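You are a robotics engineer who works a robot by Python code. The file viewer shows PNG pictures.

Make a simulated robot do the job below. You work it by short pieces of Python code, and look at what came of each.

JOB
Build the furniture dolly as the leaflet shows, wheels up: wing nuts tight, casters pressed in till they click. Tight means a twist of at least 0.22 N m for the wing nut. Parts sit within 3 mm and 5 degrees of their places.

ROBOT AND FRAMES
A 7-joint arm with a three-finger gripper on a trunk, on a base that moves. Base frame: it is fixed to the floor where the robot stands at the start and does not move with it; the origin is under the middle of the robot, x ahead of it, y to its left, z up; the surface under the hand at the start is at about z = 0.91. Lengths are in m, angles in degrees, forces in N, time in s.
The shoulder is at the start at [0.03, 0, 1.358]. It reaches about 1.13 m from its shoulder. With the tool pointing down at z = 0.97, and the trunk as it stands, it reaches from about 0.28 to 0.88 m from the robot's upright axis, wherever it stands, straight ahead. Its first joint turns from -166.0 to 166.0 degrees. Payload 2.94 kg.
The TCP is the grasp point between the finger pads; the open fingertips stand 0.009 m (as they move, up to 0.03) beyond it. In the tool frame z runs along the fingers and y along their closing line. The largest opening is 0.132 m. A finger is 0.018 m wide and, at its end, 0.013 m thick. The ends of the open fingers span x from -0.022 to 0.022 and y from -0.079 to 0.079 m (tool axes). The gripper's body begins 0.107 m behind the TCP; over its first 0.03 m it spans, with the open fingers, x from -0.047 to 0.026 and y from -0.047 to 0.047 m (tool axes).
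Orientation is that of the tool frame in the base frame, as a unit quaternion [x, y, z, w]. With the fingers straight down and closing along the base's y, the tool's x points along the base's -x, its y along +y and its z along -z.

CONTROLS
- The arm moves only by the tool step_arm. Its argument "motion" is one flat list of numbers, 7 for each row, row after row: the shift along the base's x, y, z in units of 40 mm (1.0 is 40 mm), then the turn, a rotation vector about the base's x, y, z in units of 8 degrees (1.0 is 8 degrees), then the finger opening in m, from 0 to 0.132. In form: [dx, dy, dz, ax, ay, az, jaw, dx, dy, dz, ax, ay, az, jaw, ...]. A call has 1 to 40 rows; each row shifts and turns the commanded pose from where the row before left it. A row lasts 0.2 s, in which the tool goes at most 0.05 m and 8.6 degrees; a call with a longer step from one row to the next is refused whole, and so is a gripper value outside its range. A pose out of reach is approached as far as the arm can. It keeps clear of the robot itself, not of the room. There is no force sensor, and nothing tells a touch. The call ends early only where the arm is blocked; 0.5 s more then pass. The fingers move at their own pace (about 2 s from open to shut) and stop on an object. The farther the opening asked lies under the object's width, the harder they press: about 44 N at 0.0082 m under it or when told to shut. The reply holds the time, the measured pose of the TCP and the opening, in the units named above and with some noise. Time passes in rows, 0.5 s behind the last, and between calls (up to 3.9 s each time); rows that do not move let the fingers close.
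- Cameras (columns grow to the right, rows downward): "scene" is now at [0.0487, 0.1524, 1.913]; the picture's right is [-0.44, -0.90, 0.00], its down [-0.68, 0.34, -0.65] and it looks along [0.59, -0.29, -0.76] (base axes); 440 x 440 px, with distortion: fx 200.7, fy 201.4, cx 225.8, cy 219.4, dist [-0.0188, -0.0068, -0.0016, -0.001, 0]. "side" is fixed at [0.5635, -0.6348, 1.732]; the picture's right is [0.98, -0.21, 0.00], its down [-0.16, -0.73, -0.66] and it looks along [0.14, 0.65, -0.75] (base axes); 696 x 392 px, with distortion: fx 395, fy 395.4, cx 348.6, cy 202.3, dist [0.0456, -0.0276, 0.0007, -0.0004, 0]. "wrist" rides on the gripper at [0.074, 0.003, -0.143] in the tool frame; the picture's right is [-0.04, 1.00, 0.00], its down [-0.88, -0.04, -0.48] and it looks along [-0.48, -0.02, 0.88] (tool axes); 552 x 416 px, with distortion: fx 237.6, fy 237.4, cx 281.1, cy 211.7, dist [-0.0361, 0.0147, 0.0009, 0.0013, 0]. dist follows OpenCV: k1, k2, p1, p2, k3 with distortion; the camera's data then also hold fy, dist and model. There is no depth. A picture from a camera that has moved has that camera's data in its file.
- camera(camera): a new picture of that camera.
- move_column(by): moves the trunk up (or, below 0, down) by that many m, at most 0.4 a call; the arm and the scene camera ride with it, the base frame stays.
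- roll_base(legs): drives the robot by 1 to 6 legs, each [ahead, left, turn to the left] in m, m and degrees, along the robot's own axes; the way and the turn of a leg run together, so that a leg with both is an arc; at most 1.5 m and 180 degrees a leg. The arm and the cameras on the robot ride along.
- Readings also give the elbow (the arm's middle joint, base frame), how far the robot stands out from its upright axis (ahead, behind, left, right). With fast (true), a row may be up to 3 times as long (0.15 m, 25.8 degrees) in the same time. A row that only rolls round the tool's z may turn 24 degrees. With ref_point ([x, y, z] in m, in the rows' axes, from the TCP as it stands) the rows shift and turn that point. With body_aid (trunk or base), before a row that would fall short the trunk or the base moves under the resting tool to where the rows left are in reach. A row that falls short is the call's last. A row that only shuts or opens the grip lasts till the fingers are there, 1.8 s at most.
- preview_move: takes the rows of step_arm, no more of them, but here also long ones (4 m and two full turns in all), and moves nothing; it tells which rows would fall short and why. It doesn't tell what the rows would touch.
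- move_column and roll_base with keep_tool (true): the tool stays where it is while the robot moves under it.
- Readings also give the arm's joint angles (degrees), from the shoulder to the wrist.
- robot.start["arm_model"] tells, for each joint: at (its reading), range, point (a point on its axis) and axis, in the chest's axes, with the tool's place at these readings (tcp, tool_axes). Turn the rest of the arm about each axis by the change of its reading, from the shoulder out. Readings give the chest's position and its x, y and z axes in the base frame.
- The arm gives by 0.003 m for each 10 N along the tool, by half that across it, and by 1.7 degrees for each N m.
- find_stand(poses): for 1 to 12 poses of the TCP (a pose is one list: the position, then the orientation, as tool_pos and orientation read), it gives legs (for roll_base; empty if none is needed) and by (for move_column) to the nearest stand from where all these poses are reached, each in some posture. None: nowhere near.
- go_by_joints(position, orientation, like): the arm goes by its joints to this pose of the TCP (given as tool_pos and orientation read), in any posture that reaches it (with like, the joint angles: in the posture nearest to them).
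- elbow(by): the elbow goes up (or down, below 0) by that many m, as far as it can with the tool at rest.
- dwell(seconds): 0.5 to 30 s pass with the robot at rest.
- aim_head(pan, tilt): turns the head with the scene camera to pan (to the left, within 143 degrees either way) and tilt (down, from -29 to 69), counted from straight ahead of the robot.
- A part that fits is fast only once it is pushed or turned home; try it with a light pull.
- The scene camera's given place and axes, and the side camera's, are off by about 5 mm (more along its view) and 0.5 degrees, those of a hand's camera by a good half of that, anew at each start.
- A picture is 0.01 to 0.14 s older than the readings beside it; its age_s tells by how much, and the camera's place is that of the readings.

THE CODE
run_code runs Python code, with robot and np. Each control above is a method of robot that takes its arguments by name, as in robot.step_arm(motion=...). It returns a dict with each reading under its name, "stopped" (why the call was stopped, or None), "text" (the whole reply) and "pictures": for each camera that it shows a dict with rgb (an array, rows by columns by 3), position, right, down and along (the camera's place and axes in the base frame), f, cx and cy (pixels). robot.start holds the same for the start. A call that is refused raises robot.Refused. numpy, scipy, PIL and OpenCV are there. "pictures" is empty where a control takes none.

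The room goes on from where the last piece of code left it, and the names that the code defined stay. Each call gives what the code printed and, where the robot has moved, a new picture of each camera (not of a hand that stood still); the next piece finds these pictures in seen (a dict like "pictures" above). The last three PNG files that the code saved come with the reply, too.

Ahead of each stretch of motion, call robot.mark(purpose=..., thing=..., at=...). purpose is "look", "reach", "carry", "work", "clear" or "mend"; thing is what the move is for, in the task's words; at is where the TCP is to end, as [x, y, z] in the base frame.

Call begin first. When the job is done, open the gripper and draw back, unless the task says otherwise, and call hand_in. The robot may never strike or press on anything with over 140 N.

Request:
begin()

```text
The code runs in /workdir/runs/start0.
clock: 0.0
tool_pos: [0.4582, -0.2789, 1.2138]
orientation: [0.0, 1.0, 0.0, -0.001]
opening: 0.1317
joint angles: [33.2, 6.1, 27.3, 101.1, 0.1, 45.4, -33.2]
elbow: [0.1829, -0.0977, 1.7434]
trunk travel left (down, up): [-0.422, 0.118]
robot x, y, heading: [-0.004, -0.0013, 0.1]
stands out: [0.524, 0.27, 0.271, 0.366]
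chest position: [0.0044, -0.0014, 1.3562]
chest axes: [[1.0, 0.0, -0.0035], [0.0, 1.0, 0.001], [0.0035, -0.001, 1.0]]
head pan, tilt: [-26.4, 49.0]
at 0 s; pictures: scene, wrist, side
```

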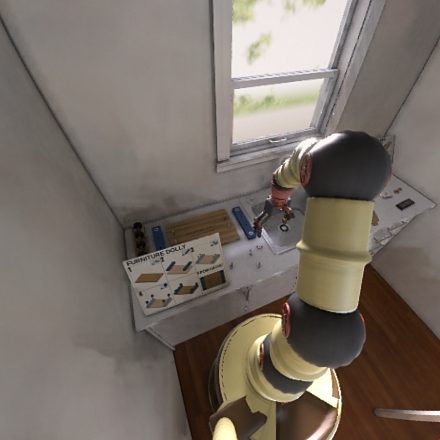

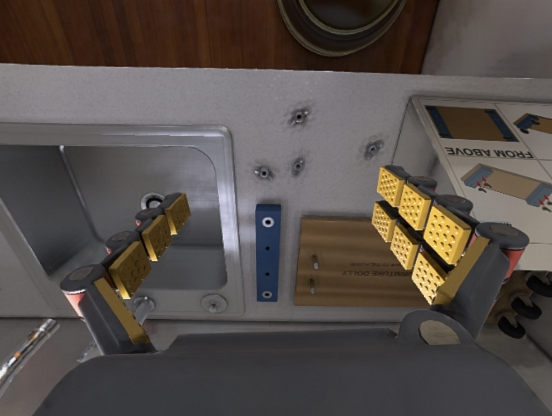

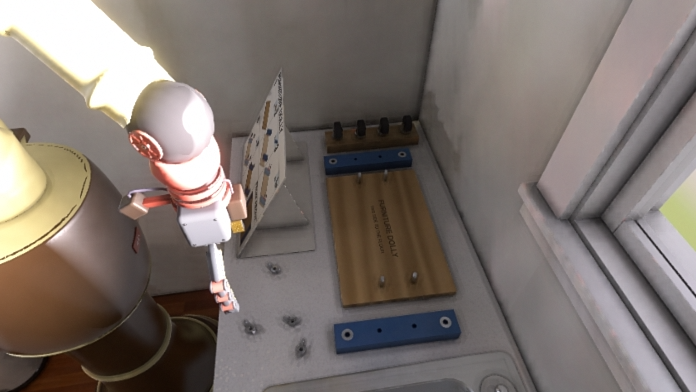

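```python
import numpy as np, cv2
from PIL import Image
s=robot.start
print({k:(v if k not in('pictures','arm_model') else None) for k,v in s.items()})
print(s['arm_model'])
for k,p in s['pictures'].items():
    print(k,{a:(b if a!='rgb' else b.shape) for a,b in p.items()})
def crop(p,x0,y0,x1,y1,sc,name):
    im=Image.fromarray(p['rgb'] if isinstance(p,dict) else p).crop((x0,y0,x1,y1))
    im=im.resize((int((x1-x0)*sc),int((y1-y0)*sc)),Image.BICUBIC); im.save(name)
P=s['pictures']
crop(P['scene'],110,195,290,325,6,'a.png')
crop(P['side'],210,60,500,380,3.5,'b.png')
crop(P['wrist'],230,80,552,350,3.5,'c.png')
```

```text
{'stopped': None, 'text': 'clock: 0.0\ntool_pos: [0.4582, -0.2789, 1.2138]\norientation: [0.0, 1.0, 0.0, -0.001]\nopening: 0.1317\njoint angles: [33.2, 6.1, 27.3, 101.1, 0.1, 45.4, -33.2]\nelbow: [0.1829, -0.0977, 1.7434]\ntrunk travel left (down, up): [-0.422, 0.118]\nrobot x, y, heading: [-0.004, -0.0013, 0.1]\nstands out: [0.524, 0.27, 0.271, 0.366]\nchest position: [0.0044, -0.0014, 1.3562]\nchest axes: [[1.0, 0.0, -0.0035], [0.0, 1.0, 0.001], [0.0035, -0.001, 1.0]]\nhead pan, tilt: [-26.4, 49.0]', 'clock': 0.0, 'tool_pos': [0.4582, -0.2789, 1.2138], 'orientation': [0.0, 1.0, 0.0, -0.001], 'opening': 0.1317, 'joint angles': [33.2, 6.1, 27.3, 101.1, 0.1, 45.4, -33.2], 'elbow': [0.1829, -0.0977, 1.7434], 'trunk travel left (down, up)': [-0.422, 0.118], 'robot x, y, heading': [-0.004, -0.0013, 0.1], 'stands out': [0.524, 0.27, 0.271, 0.366], 'chest position': [0.0044, -0.0014, 1.3562], 'chest axes': [[1.0, 0.0, -0.0035], [0.0, 1.0, 0.001], [0.0035, -0.001, 1.0]], 'head pan, tilt': [-26.4, 49.0], 'pictures': None, 'arm_model': None}
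{'at': [33.17, 6.12, 27.3, 101.06, 0.1, 45.39, -33.24], 'range': [[-164.0, 164.0], [-84.0, 118.0], [-26.0, 95.0], [2.0, 147.0], [-164.0, 164.0], [-115.0, 115.0], [-172.0, 172.0]], 'point': [[0.0258, 0.0012, -0.1768], [0.0252, 0.0014, 0.0012], [0.0443, -0.0114, 0.2236], [0.1759, -0.0976, 0.3879], [0.2794, -0.1651, 0.3254], [0.4477, -0.2749, 0.1294], [0.4482, -0.275, 0.0594]], 'axis': [[0.0035, -0.001, -1.0], [0.5471, 0.8371, 0.0011], [0.5471, 0.8371, 0.0011], [0.5471, 0.8371, 0.0011], [0.5997, -0.391, -0.6982], [0.548, 0.8364, 0.0023], [0.006, -0.0012, -1.0]], 'slides': [False, False, False, False, False, False, False], 'tcp': [0.4494, -0.2752, -0.1386], 'tool_axes': [[-1.0, -0.0001, -0.006], [-0.0001, 1.0, -0.0012], [0.006, -0.0012, -1.0]]}
scene {'position': array([0.0487, 0.1524, 1.913 ]), 'right': array([-4.439e-01, -8.961e-01,  7.000e-04]), 'down': array([-0.6783,  0.3355, -0.6537]), 'along': array([ 0.5856, -0.2906, -0.7567]), 'f': 200.7, 'cx': 225.8, 'cy': 219.4, 'fy': 201.4, 'dist': array([-0.0188, -0.0068, -0.0016, -0.001 ,  0.    ]), 'model': 'radial', 'age_s': 0.081, 'rgb': (440, 440, 3)}
wrist {'position': array([ 0.3843, -0.2756,  1.3569]), 'right': array([0.0435, 0.9991, 0.001 ]), 'down': array([ 0.8787, -0.0387,  0.4759]), 'along': array([ 0.4754, -0.0199, -0.8795]), 'f': 237.6, 'cx': 281.1, 'cy': 211.7, 'fy': 237.4, 'dist': array([-0.0361,  0.0147,  0.0009,  0.0013,  0.    ]), 'model': 'radial', 'age_s': 0.108, 'rgb': (416, 552, 3)}
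side {'position': array([ 0.5635, -0.6348,  1.732 ]), 'right': array([ 0.9775, -0.2109,  0.    ]), 'down': array([-0.1582, -0.7333, -0.6612]), 'along': array([ 0.1394,  0.6463, -0.7502]), 'f': 395.0, 'cx': 348.6, 'cy': 202.3, 'fy': 395.4, 'dist': array([ 0.0456, -0.0276,  0.0007, -0.0004,  0.    ]), 'model': 'radial', 'age_s': 0.081, 'rgb': (392, 696, 3)}
at 0 s; pictures: a.png, b.png, c.png
```

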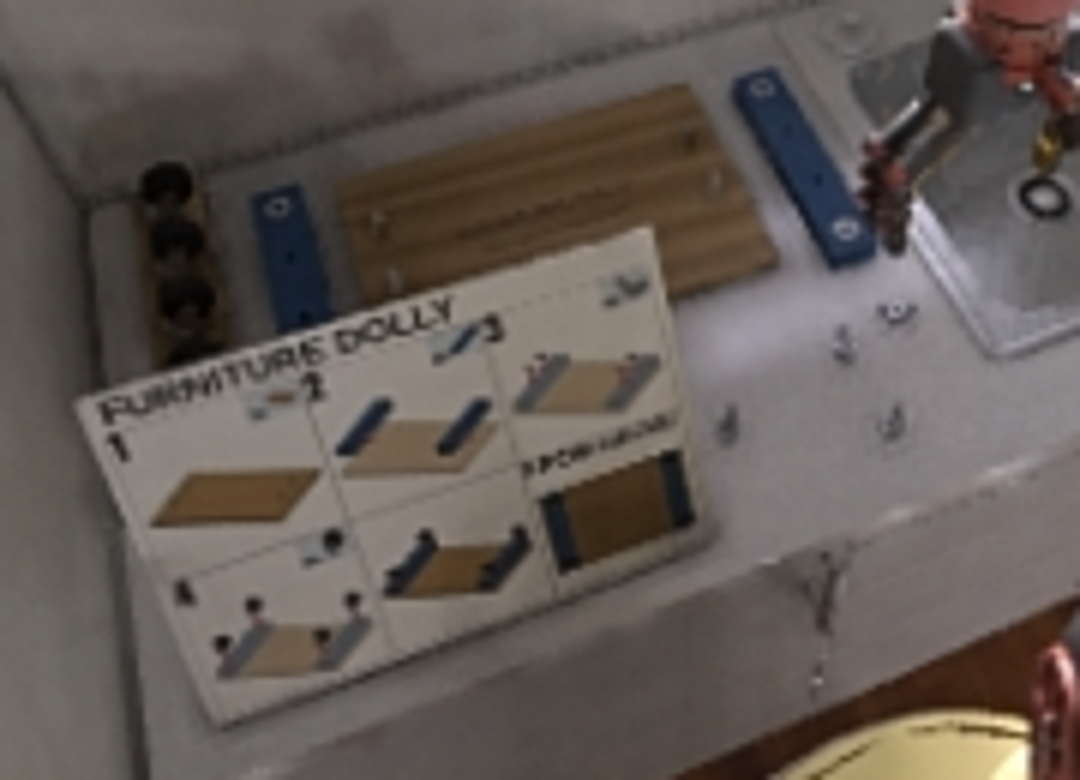

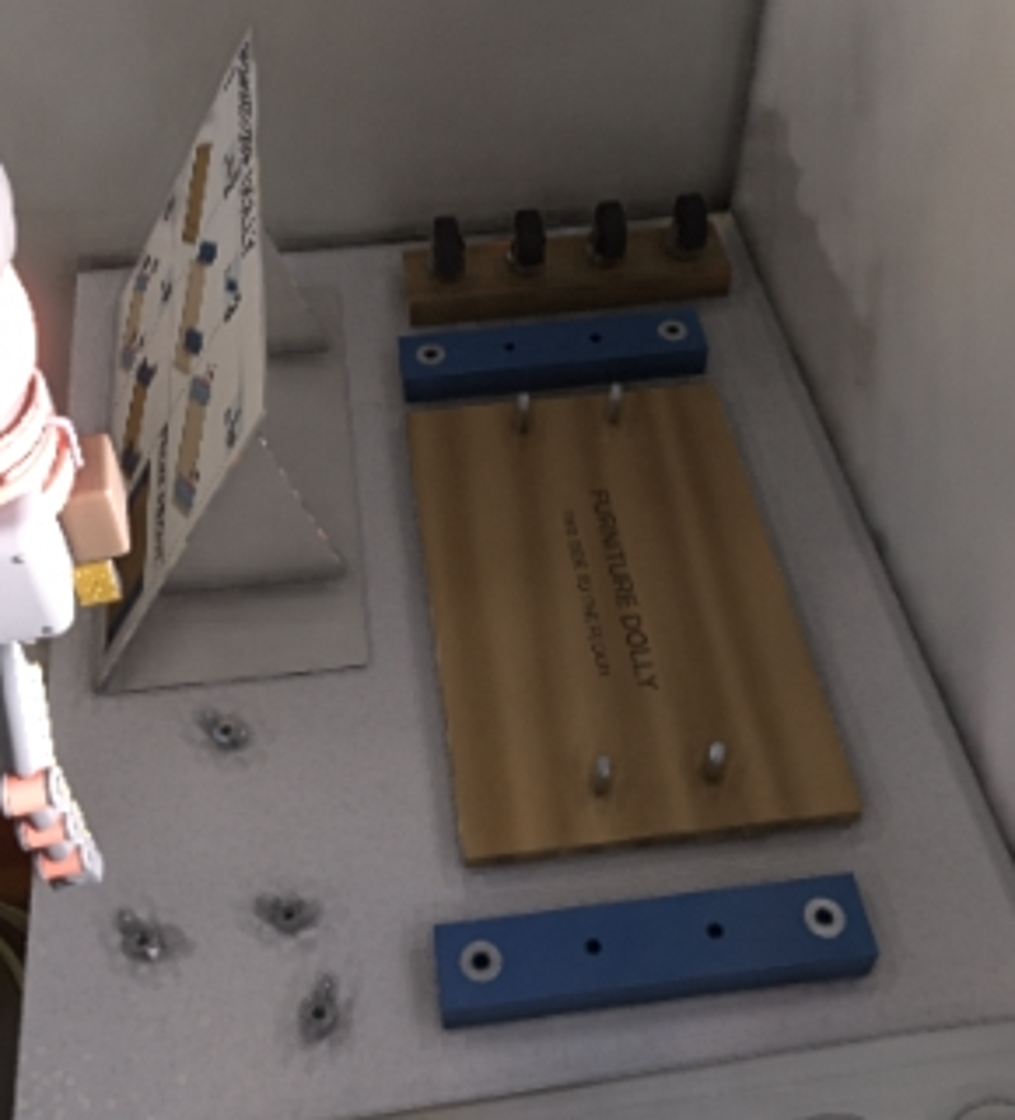

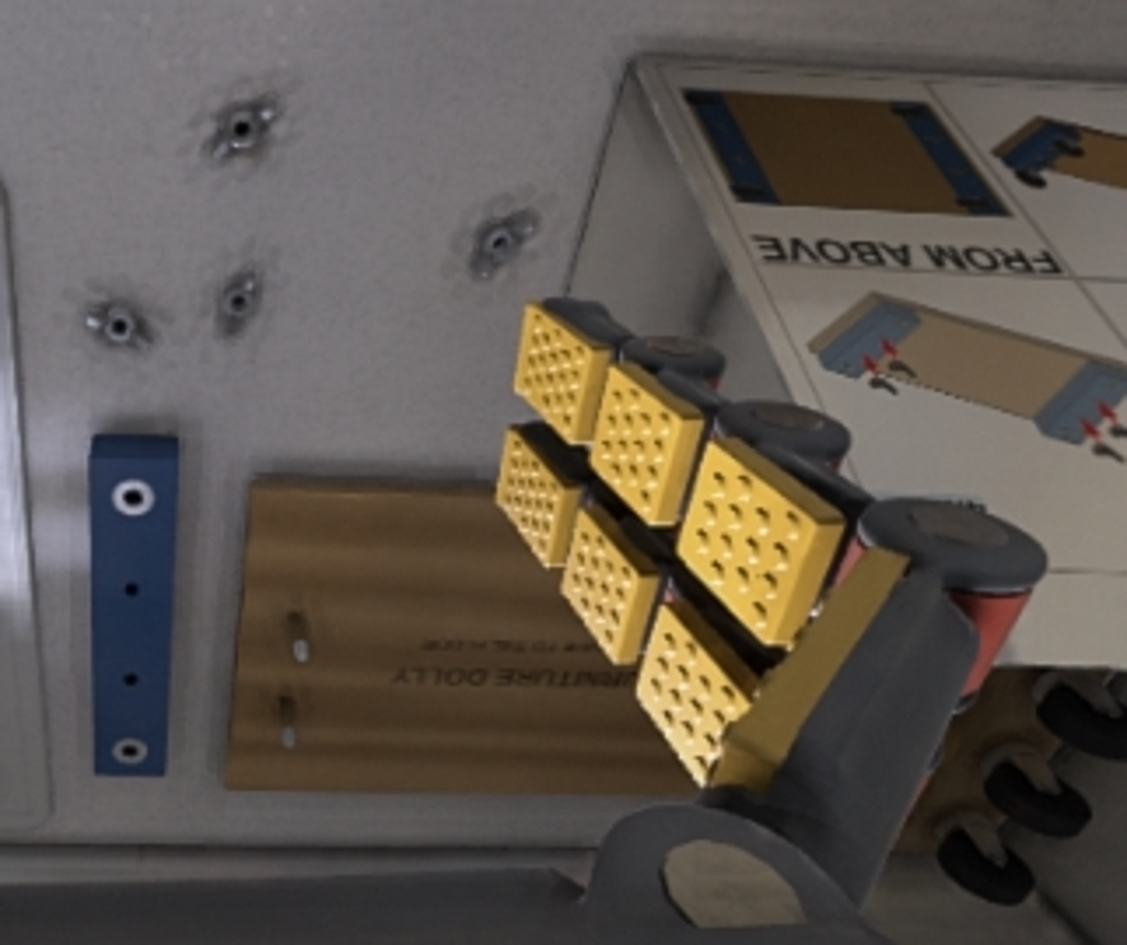

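```python
from scipy.spatial.transform import Rotation as Rot
from scipy.optimize import least_squares
def K(p): return np.array([[p['f'],0,p['cx']],[0,p.get('fy',p['f']),p['cy']],[0,0,1.]])
def Rc(p):
    M=np.array([p['right'],p['down'],p['along']],float).T
    u,_,vt=np.linalg.svd(M); return u@vt
def ray(p,uv):
    n=cv2.undistortPointsIter(np.array([[uv]],float),K(p),np.array(p['dist'],float),None,None,(3,100,1e-10))[0,0]
    d=Rc(p)@np.array([n[0],n[1],1.]); return np.array(p['position'],float),d/np.linalg.norm(d)
def onz(p,uv,z):
    o,d=ray(p,uv); return o+d*(z-o[2])/d[2]
def proj(p,X):
    X=np.atleast_2d(np.array(X,float)); c=(X-p['position'])@Rc(p)
    return cv2.projectPoints(c,np.zeros(3),np.zeros(3),K(p),np.array(p['dist'],float))[0][:,0]
def tri(obs):
    A=np.zeros((3,3));b=np.zeros(3);rs=[]
    for p,uv in obs:
        o,d=ray(p,uv);M=np.eye(3)-np.outer(d,d);A+=M;b+=M@o;rs.append((o,M))
    X=np.linalg.solve(A,b)
    return X,[round(float(np.linalg.norm(M@(X-o))),4) for o,M in rs]
def snap(cam,n=6):
    ps=[]
    for i in range(n):
        r=robot.camera(camera=cam); ps.append(r['pictures'][cam])
    p=dict(ps[-1]); p['rgb']=np.clip(np.mean([q['rgb'].astype(float) for q in ps],0),0,255).round().astype(np.uint8)
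    for k in('position','right','down','along'): p[k]=np.mean([q[k] for q in ps],0)
    return p
r=robot.camera(camera='scene'); print(r['text']); print(r.keys())
S0=snap('scene',8);D0=snap('side',8);W0=snap('wrist',8)
print(robot.camera(camera='scene')['text'])
def gam(a,g=0.7): return (255*(a/255.)**g).astype(np.uint8)
crop(gam(S0['rgb']),115,225,240,320,9,'a.png')
crop(gam(D0['rgb']),310,105,440,195,9,'b.png')
crop(gam(W0['rgb']),235,95,395,315,5,'c.png')
```

```text
taken
dict_keys(['stopped', 'text', 'taken', 'pictures'])
taken
at 0 s; pictures: a.png, b.png, c.png
```

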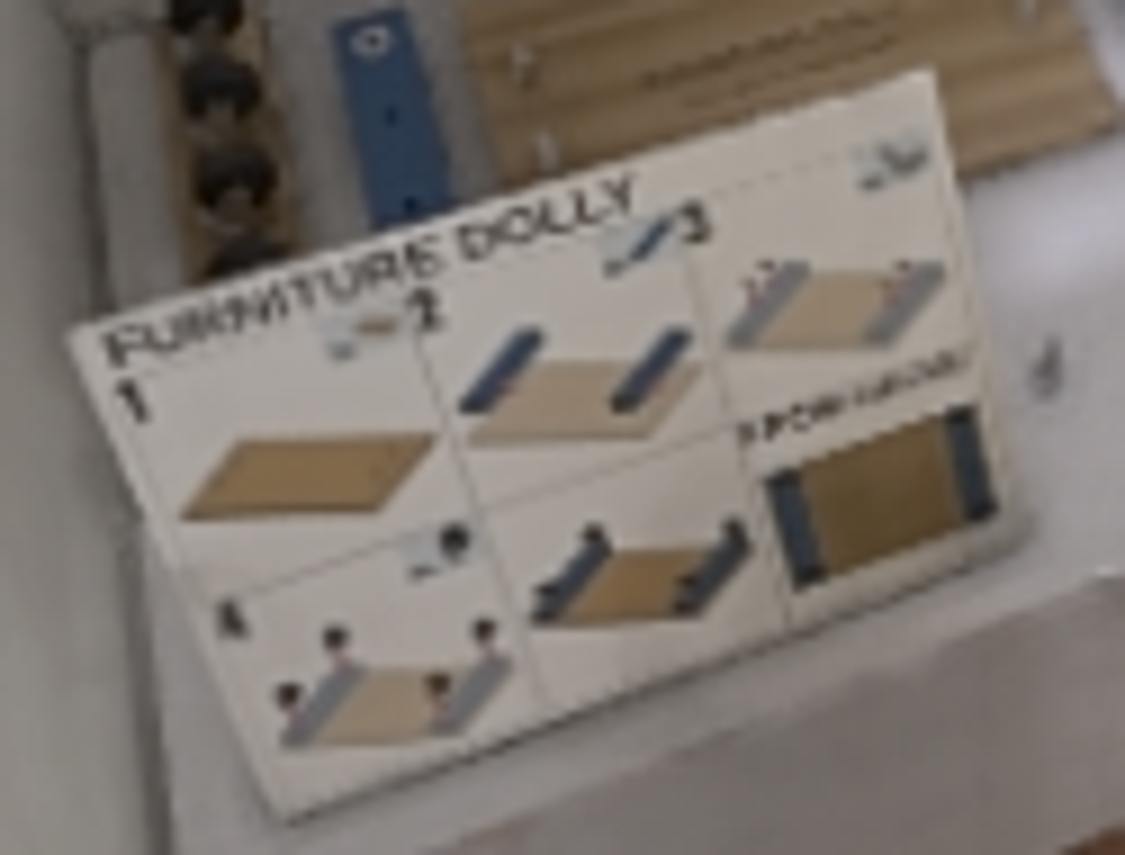

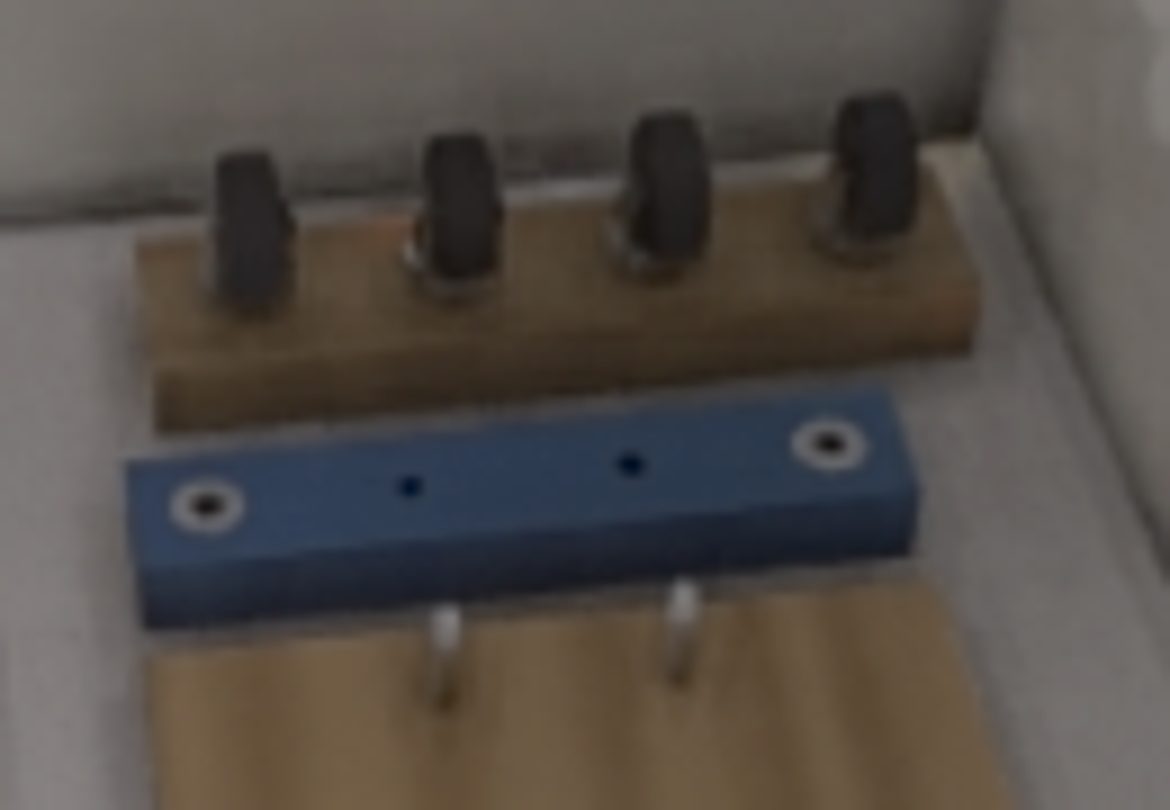

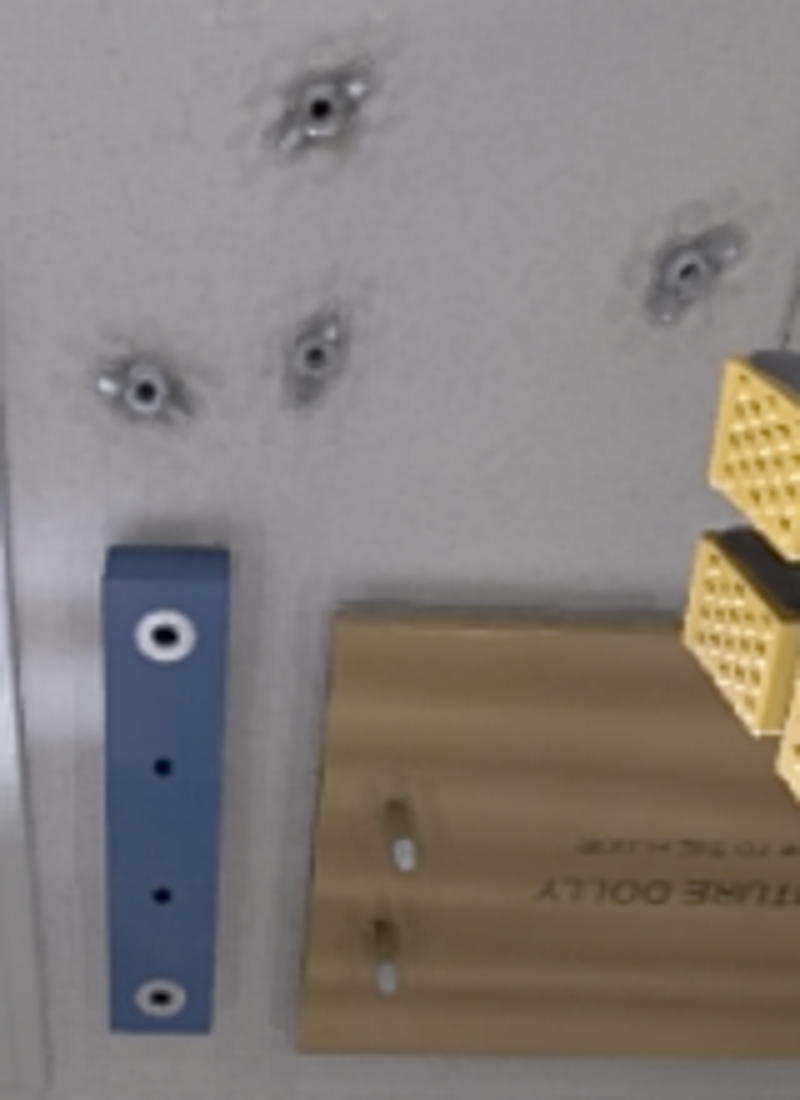

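```python
def un(x0,y0,sc): return lambda u,v:(x0+(u+.5)/sc-.5,y0+(v+.5)/sc-.5)
def dark(p,uv,r=3,sign=1):
    g=p['rgb'].astype(float).sum(2)*sign
    u,v=uv
    for it in range(3):
        x0,y0=int(round(u)),int(round(v))
        ys,xs=np.mgrid[y0-r:y0+r+1,x0-r:x0+r+1]
        w=g[ys,xs]; m=(xs-u)**2+(ys-v)**2<=(r+.3)**2
        th=w[m].min()+0.6*(np.percentile(w[m],75)-w[m].min())
        ww=np.clip(th-w,0,None)*m
        u,v=(ww*xs).sum()/ww.sum(),(ww*ys).sum()/ww.sum()
    return (float(u),float(v))
wc=un(235,95,5); dc=un(210,60,3.5); sc_=un(110,195,6); d2=un(310,105,9)
feat={
'A_s0':(wc(165,635),dc(481,961),sc_(846,231)),
'A_h0':(wc(163,767),dc(593,946),sc_(818,181)),
'A_h1':(wc(162,895),dc(715,930),sc_(789,131)),
'A_s1':(wc(160,998),dc(824,917),sc_(762,88)),
'n1':(wc(320,108),dc(146,940),None),
'n2':(wc(688,270),dc(226,731),None),
'n3':(wc(315,355),dc(289,913),None),
'n4':(wc(146,390),dc(319,1013),None)}
for k,(a,b,c) in feat.items():
    a=dark(W0,a,2);b=dark(D0,b,2)
    X,e=tri([(W0,a),(D0,b)])
    print(k,np.round(a,1),np.round(b,1),X.round(4),e, 'scene',None if c is None else (np.round(c,1),proj(S0,X).round(1), tri([(W0,a),(S0,c)])[0].round(4)))
for k,a,b in [('st0top',wc(405,860),dc(602,764)),('st1top',wc(388,984),dc(717,749)),('st0base',wc(398,812),dc(601,792)),('deck c0',wc(334,625),dc(464,860)),('deck c1',wc(297,1052),dc(861,812))]:
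    X,e=tri([(W0,a),(D0,b)]);print(k,X.round(4),e)
for k,a,b in [('B_s1',sc_(278,207),d2(829,442)),('B_h1',sc_(291,258),d2(630,464)),('B_h0',sc_(304,318),d2(410,486))]:
    X,e=tri([(S0,a),(D0,b)]);print(k,X.round(4),e)
crop(gam(D0['rgb']),230,250,330,370,9,'a.png')
crop(gam(D0['rgb']),325,255,470,360,8,'b.png')
crop(gam(W0['rgb'],0.5),470,250,552,350,9,'c.png')
```

```text
A_s0 [267.5 221.7] [347.  334.1] [ 0.6284 -0.311   0.9496] [0.003, 0.003] scene (array([250.6, 233.1]), array([[252., 233.]]), array([ 0.6454, -0.3155,  0.9216]))
A_h0 [267.1 248. ] [379.1 330. ] [ 0.6945 -0.3164  0.9486] [0.0032, 0.0032] scene (array([245.9, 224.8]), array([[247.2, 225.1]]), array([ 0.7148, -0.3219,  0.9223]))
A_h1 [267.  273.6] [414.  325.4] [ 0.7677 -0.322   0.9481] [0.0032, 0.0032] scene (array([241.1, 216.4]), array([[242.2, 216.9]]), array([ 0.7899, -0.3279,  0.924 ]))
A_s1 [266.7 294.2] [445.1 321.4] [ 0.8333 -0.3274  0.9488] [0.0033, 0.0033] scene (array([236.6, 209.2]), array([[238. , 209.9]]), array([ 0.8647, -0.3345,  0.9194]))
n1 [298.6 116.4] [250.4 328.2] [ 0.4352 -0.2468  0.9317] [0.0021, 0.0021] scene None
n2 [372.  148.7] [274.1 268.3] [ 0.4957 -0.114   0.9318] [0.0039, 0.0039] scene None
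n3 [297.6 165.5] [292.1 321. ] [ 0.5219 -0.2488  0.9279] [0.0027, 0.0027] scene None
n4 [263.8 172.8] [300.5 349.1] [ 0.532  -0.3129  0.9311] [0.0022, 0.0022] scene None
st0top [ 0.7267 -0.2156  0.9753] [0.0028, 0.0028]
st1top [ 0.7999 -0.2209  0.9753] [0.0033, 0.0033]
st0base [ 0.7287 -0.2149  0.9407] [0.0019, 0.0019]
deck c0 [ 0.6327 -0.2424  0.939 ] [0.0029, 0.0029]
deck c1 [ 0.8865 -0.2621  0.9379] [0.0026, 0.0026]
B_s1 [0.9069 0.1973 0.9501] [0.0045, 0.0045]
B_h1 [0.8399 0.2013 0.9492] [0.0039, 0.0039]
B_h0 [0.7672 0.2075 0.9476] [0.0037, 0.0037]
at 0 s; pictures: a.png, b.png, c.png
```

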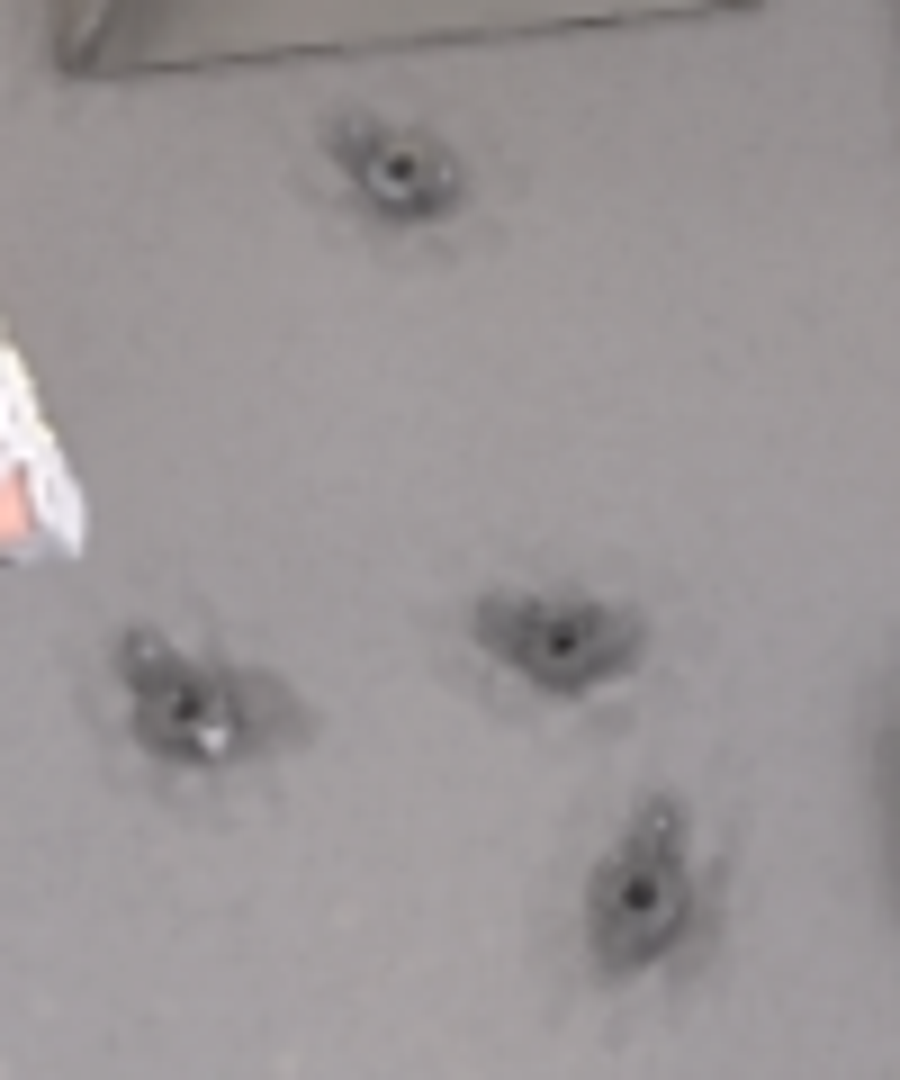

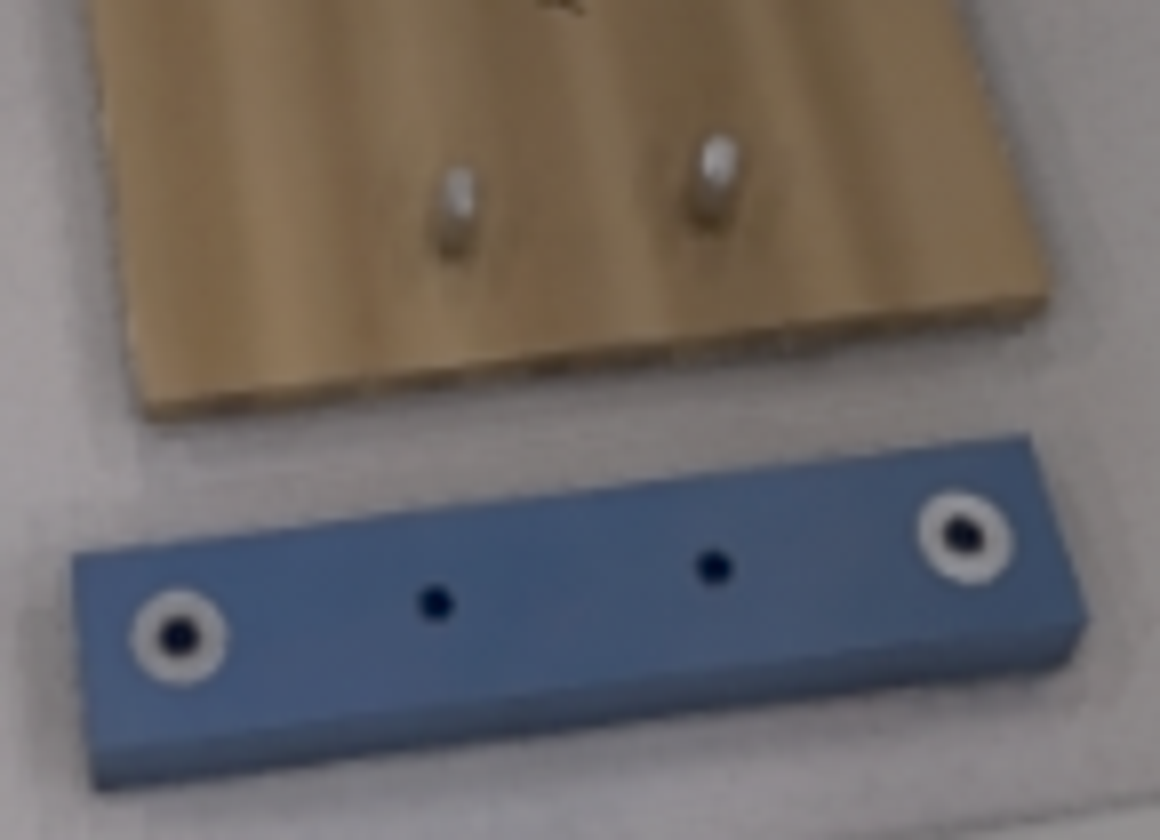

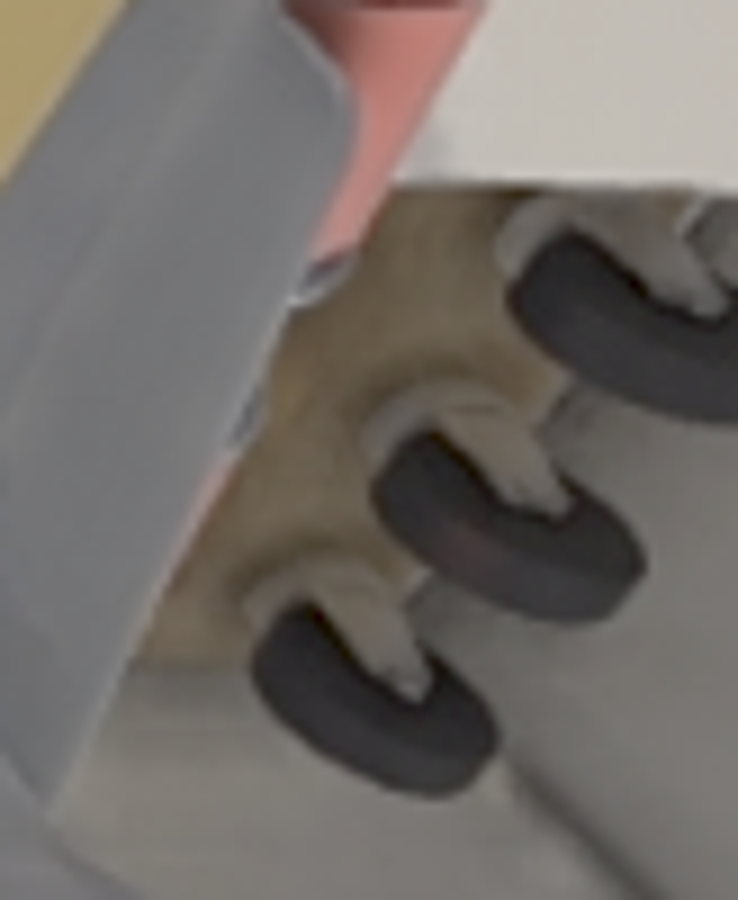

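```python
print('counter front (wrist)',[onz(W0,uv,0.91).round(3) for uv in[(0,64),(280,71),(420,76),(545,78)]])
print('counter (side)',[onz(D0,uv,0.91).round(3) for uv in[dc(78,272),dc(720,213),dc(1010,860),dc(20,1100)]])
print('leaflet top R',tri([(S0,sc_(652,226)),(D0,dc(263,413))]))
print('leaflet top L',tri([(S0,sc_(77,399)),(D0,dc(250,30))]))
print('leaflet bot R',tri([(S0,sc_(715,540)),(D0,dc(97,692))]))
print('leaflet base back',onz(D0,dc(368,665),0.912),onz(D0,dc(340,288),0.912))
for nm,a,b in[('c3',sc_(168,186),d2(878,160)),('c2',sc_(177,240),d2(672,180)),('c1',sc_(188,298),d2(462,205))]:
    print(nm,tri([(S0,a),(D0,b)]))
print('studB',onz(D0,d2(446,620),0.97),onz(D0,d2(684,592),0.97))
q=[0,1,0,0]
poses=[[0.735,-0.32,0.93]+q,[0.80,0.205,0.93]+q,[0.87,-0.225,1.05]+q,[0.90,0.12,1.05]+q,[0.925,0.31,1.0]+q,[0.925,0.31,1.06]+q,[0.44,-0.25,0.925]+q,[0.5,-0.114,0.925]+q]
print(robot.find_stand(poses=poses))
for p in poses: print(p[:3],robot.find_stand(poses=[p])['text'])
Image.fromarray(gam(S0['rgb'])).resize((1100,1100),Image.BICUBIC).save('a.png')
Image.fromarray(gam(D0['rgb'])).resize((1392,784),Image.BICUBIC).save('b.png')
Image.fromarray(gam(W0['rgb'])).resize((1104,832),Image.BICUBIC).save('c.png')
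```

```text
counter front (wrist) [array([ 0.333, -0.73 ,  0.91 ]), array([ 0.364, -0.276,  0.91 ]), array([ 0.38 , -0.045,  0.91 ]), array([0.392, 0.163, 0.91 ])]
counter (side) [array([0.407, 0.426, 0.91 ]), array([1.015, 0.386, 0.91 ]), array([ 0.979, -0.298,  0.91 ]), array([ 0.361, -0.315,  0.91 ])]
leaflet top R (array([ 0.55944365, -0.06520474,  1.17845304]), [0.0032, 0.0032])
leaflet top L (array([0.59582498, 0.3496968 , 1.17842153]), [0.0058, 0.0058])
leaflet bot R (array([ 0.41440476, -0.04906373,  0.91798769]), [0.0028, 0.0028])
leaflet base back [ 0.60002584 -0.06457175  0.912     ] [0.63956235 0.35071384 0.912     ]
c3 (array([0.94698147, 0.28740129, 0.98975823]), [0.0033, 0.0033])
c2 (array([0.87605335, 0.29201822, 0.98950776]), [0.0033, 0.0033])
c1 (array([0.8045308 , 0.29540548, 0.98875773]), [0.0038, 0.0038])
studB [0.75562165 0.11881424 0.97      ] [0.82993574 0.11528465 0.97      ]
{'stopped': None, 'text': 'legs: None\nby: None', 'legs': None, 'by': None, 'pictures': {}}
[0.735, -0.32, 0.93] legs: [[0.075, -0.075, 0.0]]
by: 0.0
[0.8, 0.205, 0.93] legs: [[0.075, 0.15, 0.0]]
by: -0.1
[0.87, -0.225, 1.05] legs: [[0.075, -0.15, 0.0]]
by: 0.0
[0.9, 0.12, 1.05] legs: [[0.075, 0.075, 0.0]]
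by: 0.0
[0.925, 0.31, 1.0] legs: [[0.6, 0.9, 0.0]]
by: 0.0
[0.925, 0.31, 1.06] legs: [[0.525, 0.9, 0.0]]
by: 0.0
[0.44, -0.25, 0.925] legs: []
by: 0.0
[0.5, -0.114, 0.925] legs: []
by: 0.0
at 0 s; pictures: scene, wrist, side, a.png, b.png, c.png
```

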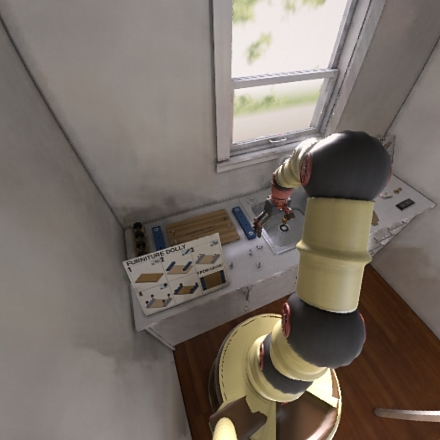

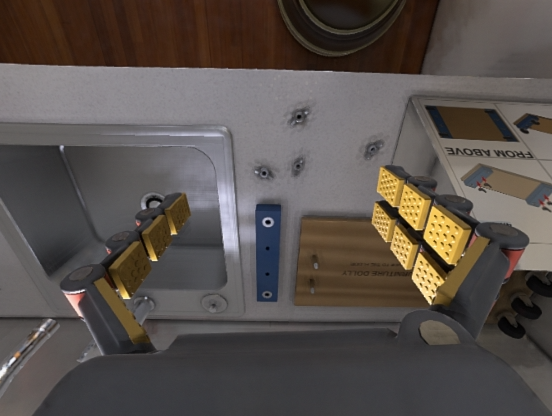

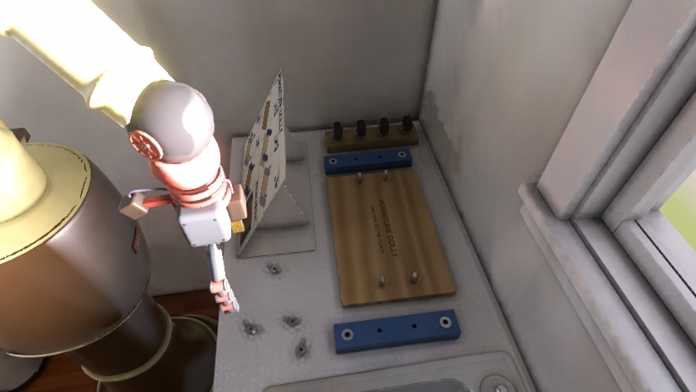

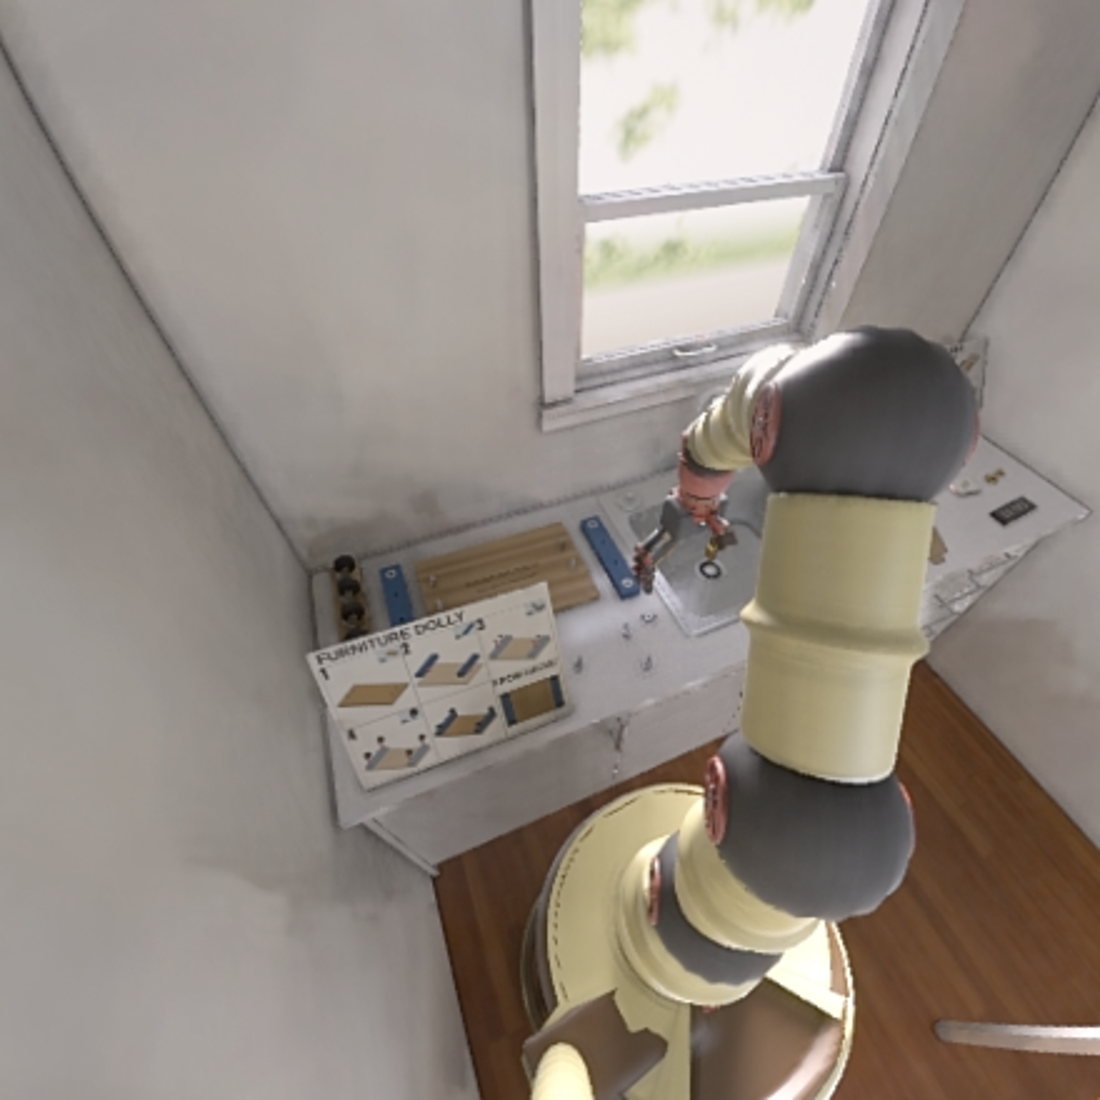

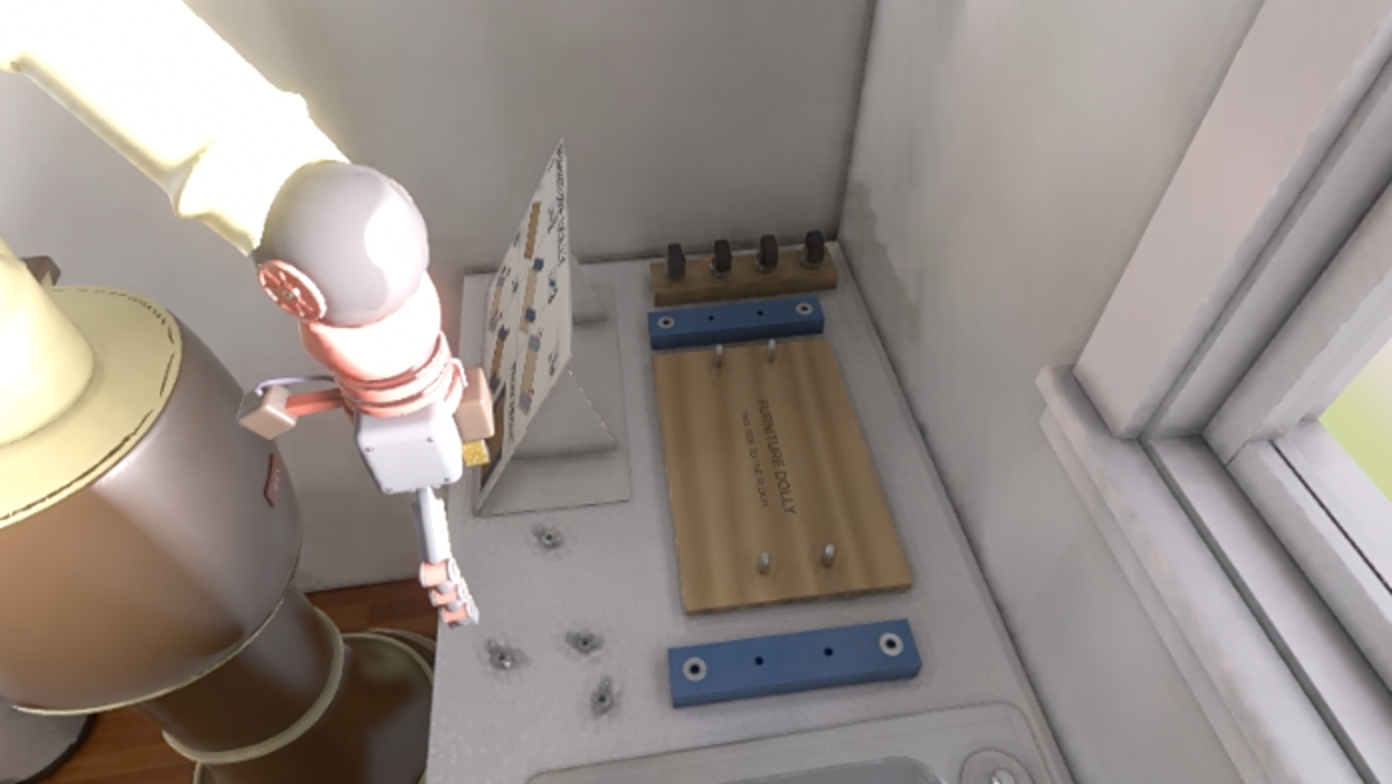

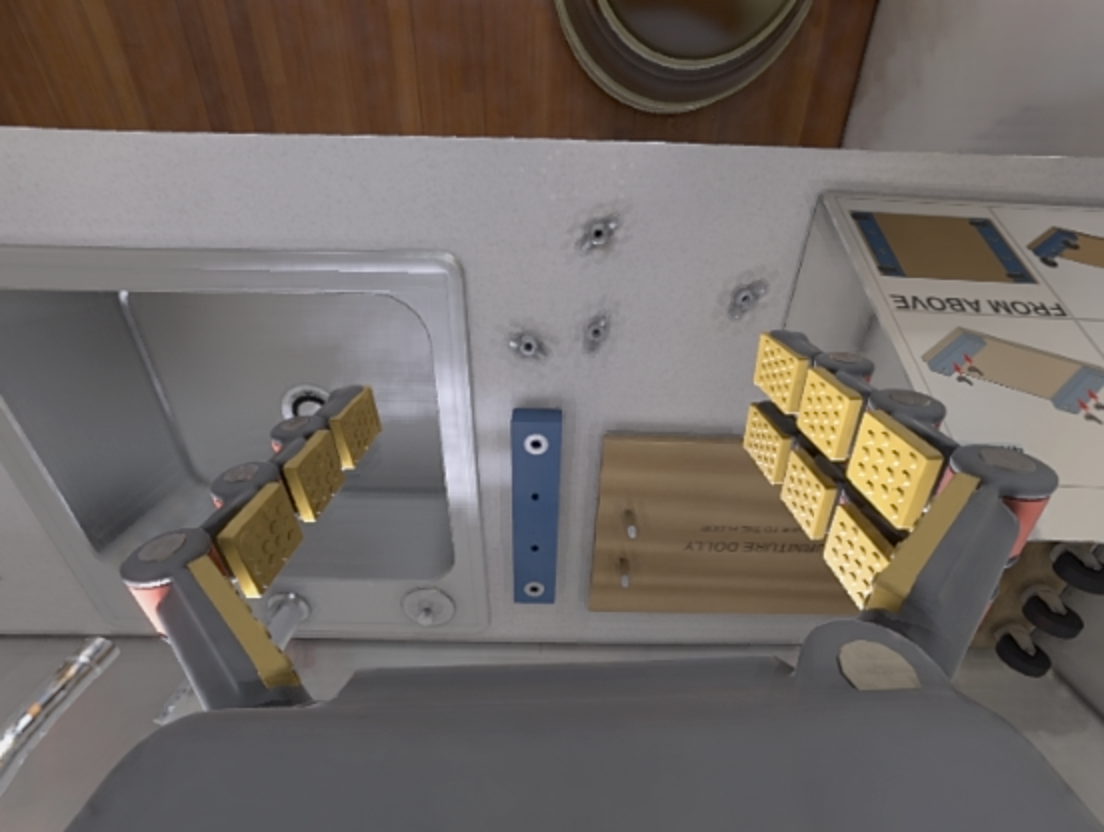

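```python
def ony(p,uv,y):
    o,d=ray(p,uv); return o+d*(y-o[1])/d[1]
h=un(0,0,2); hs=un(0,0,2.5)
T0=np.array(s['tool_pos'])
for nm,uv,y in[('box out top',(485,371),-0.26),('box out',(494,400),-0.30),('box out low',(490,436),-0.30),('yellow',(488,462),-0.29),('cam out',(240,420),-0.29),('cam out2',(262,385),-0.265),('body L',(358,420),-0.326),('body R',(440,405),-0.326),('body R low',(462,480),-0.326),('wrist ball L',(262,240),-0.279),('wrist ball R',(428,240),-0.279),('ring R',(465,380),-0.279),('ring L',(335,390),-0.279)]:
    print(nm,(ony(D0,h(*uv),y)-T0).round(3))
print('sill',tri([(D0,h(1038,378)),(S0,hs(542,420))]),tri([(D0,h(1073,368)),(S0,hs(541,402))]))
print('floor wall',[onz(W0,h(*uv),0).round(3) for uv in[(878,0),(843,146)]],[onz(S0,hs(*uv),0).round(3) for uv in[(433,878),(478,1095)]])
print('cab floor',[onz(S0,hs(*uv),0).round(3) for uv in[(440,865),(725,738)]])
print('counter front scene',[onz(S0,hs(*uv),0.91).round(3) for uv in[(342,822),(745,660)]])
print('corner',tri([(D0,h(838,243)),(S0,hs(311,570))]))
print('wall line',[onz(D0,h(*uv),0.91).round(3) for uv in[(838,243),(905,400),(965,540),(1060,745),(600,258),(470,270)]])
print('handle',[tri([(S0,hs(622,735)),(S0,hs(622,735))])[0] if 0 else None])
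crop(gam(D0['rgb'],1.3),110,70,270,330,4,'a.png')
crop(gam(S0['rgb']),120,260,330,400,5,'b.png')
```

```text
box out top [0.046 0.019 0.15 ]
box out [ 0.053 -0.021  0.164]
box out low [ 0.044 -0.021  0.132]
yellow [ 0.036 -0.011  0.095]
cam out [-0.088 -0.011  0.169]
cam out2 [-0.079  0.014  0.17 ]
body L [-0.015 -0.047  0.192]
body R [ 0.028 -0.047  0.194]
body R low [ 0.025 -0.047  0.126]
wrist ball L [-0.035 -0.     0.279]
wrist ball R [ 0.04  -0.     0.268]
ring R [ 0.036 -0.     0.163]
ring L [-0.037 -0.     0.171]
sill (array([ 0.95063529, -0.23526344,  1.23196437]), [0.0002, 0.0002]) (array([ 0.97138783, -0.24660952,  1.2579482 ]), [0.0061, 0.0061])
floor wall [array([0.076, 0.439, 0.   ]), array([0.358, 0.427, 0.   ])] [array([0.458, 0.426, 0.   ]), array([-0.081,  0.472,  0.   ])]
cab floor [array([0.484, 0.395, 0.   ]), array([ 0.405, -0.708,  0.   ])]
counter front scene [array([0.42 , 0.419, 0.91 ]), array([ 0.355, -0.448,  0.91 ])]
corner (array([1.02698081, 0.3752542 , 0.92144926]), [0.0085, 0.0085])
wall line [array([1.025, 0.38 , 0.91 ]), array([1.   , 0.022, 0.91 ]), array([ 0.984, -0.205,  0.91 ]), array([ 0.974, -0.443,  0.91 ]), array([0.627, 0.424, 0.91 ]), array([0.417, 0.437, 0.91 ])]
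handle [None]
at 0 s; pictures: a.png, b.png
```

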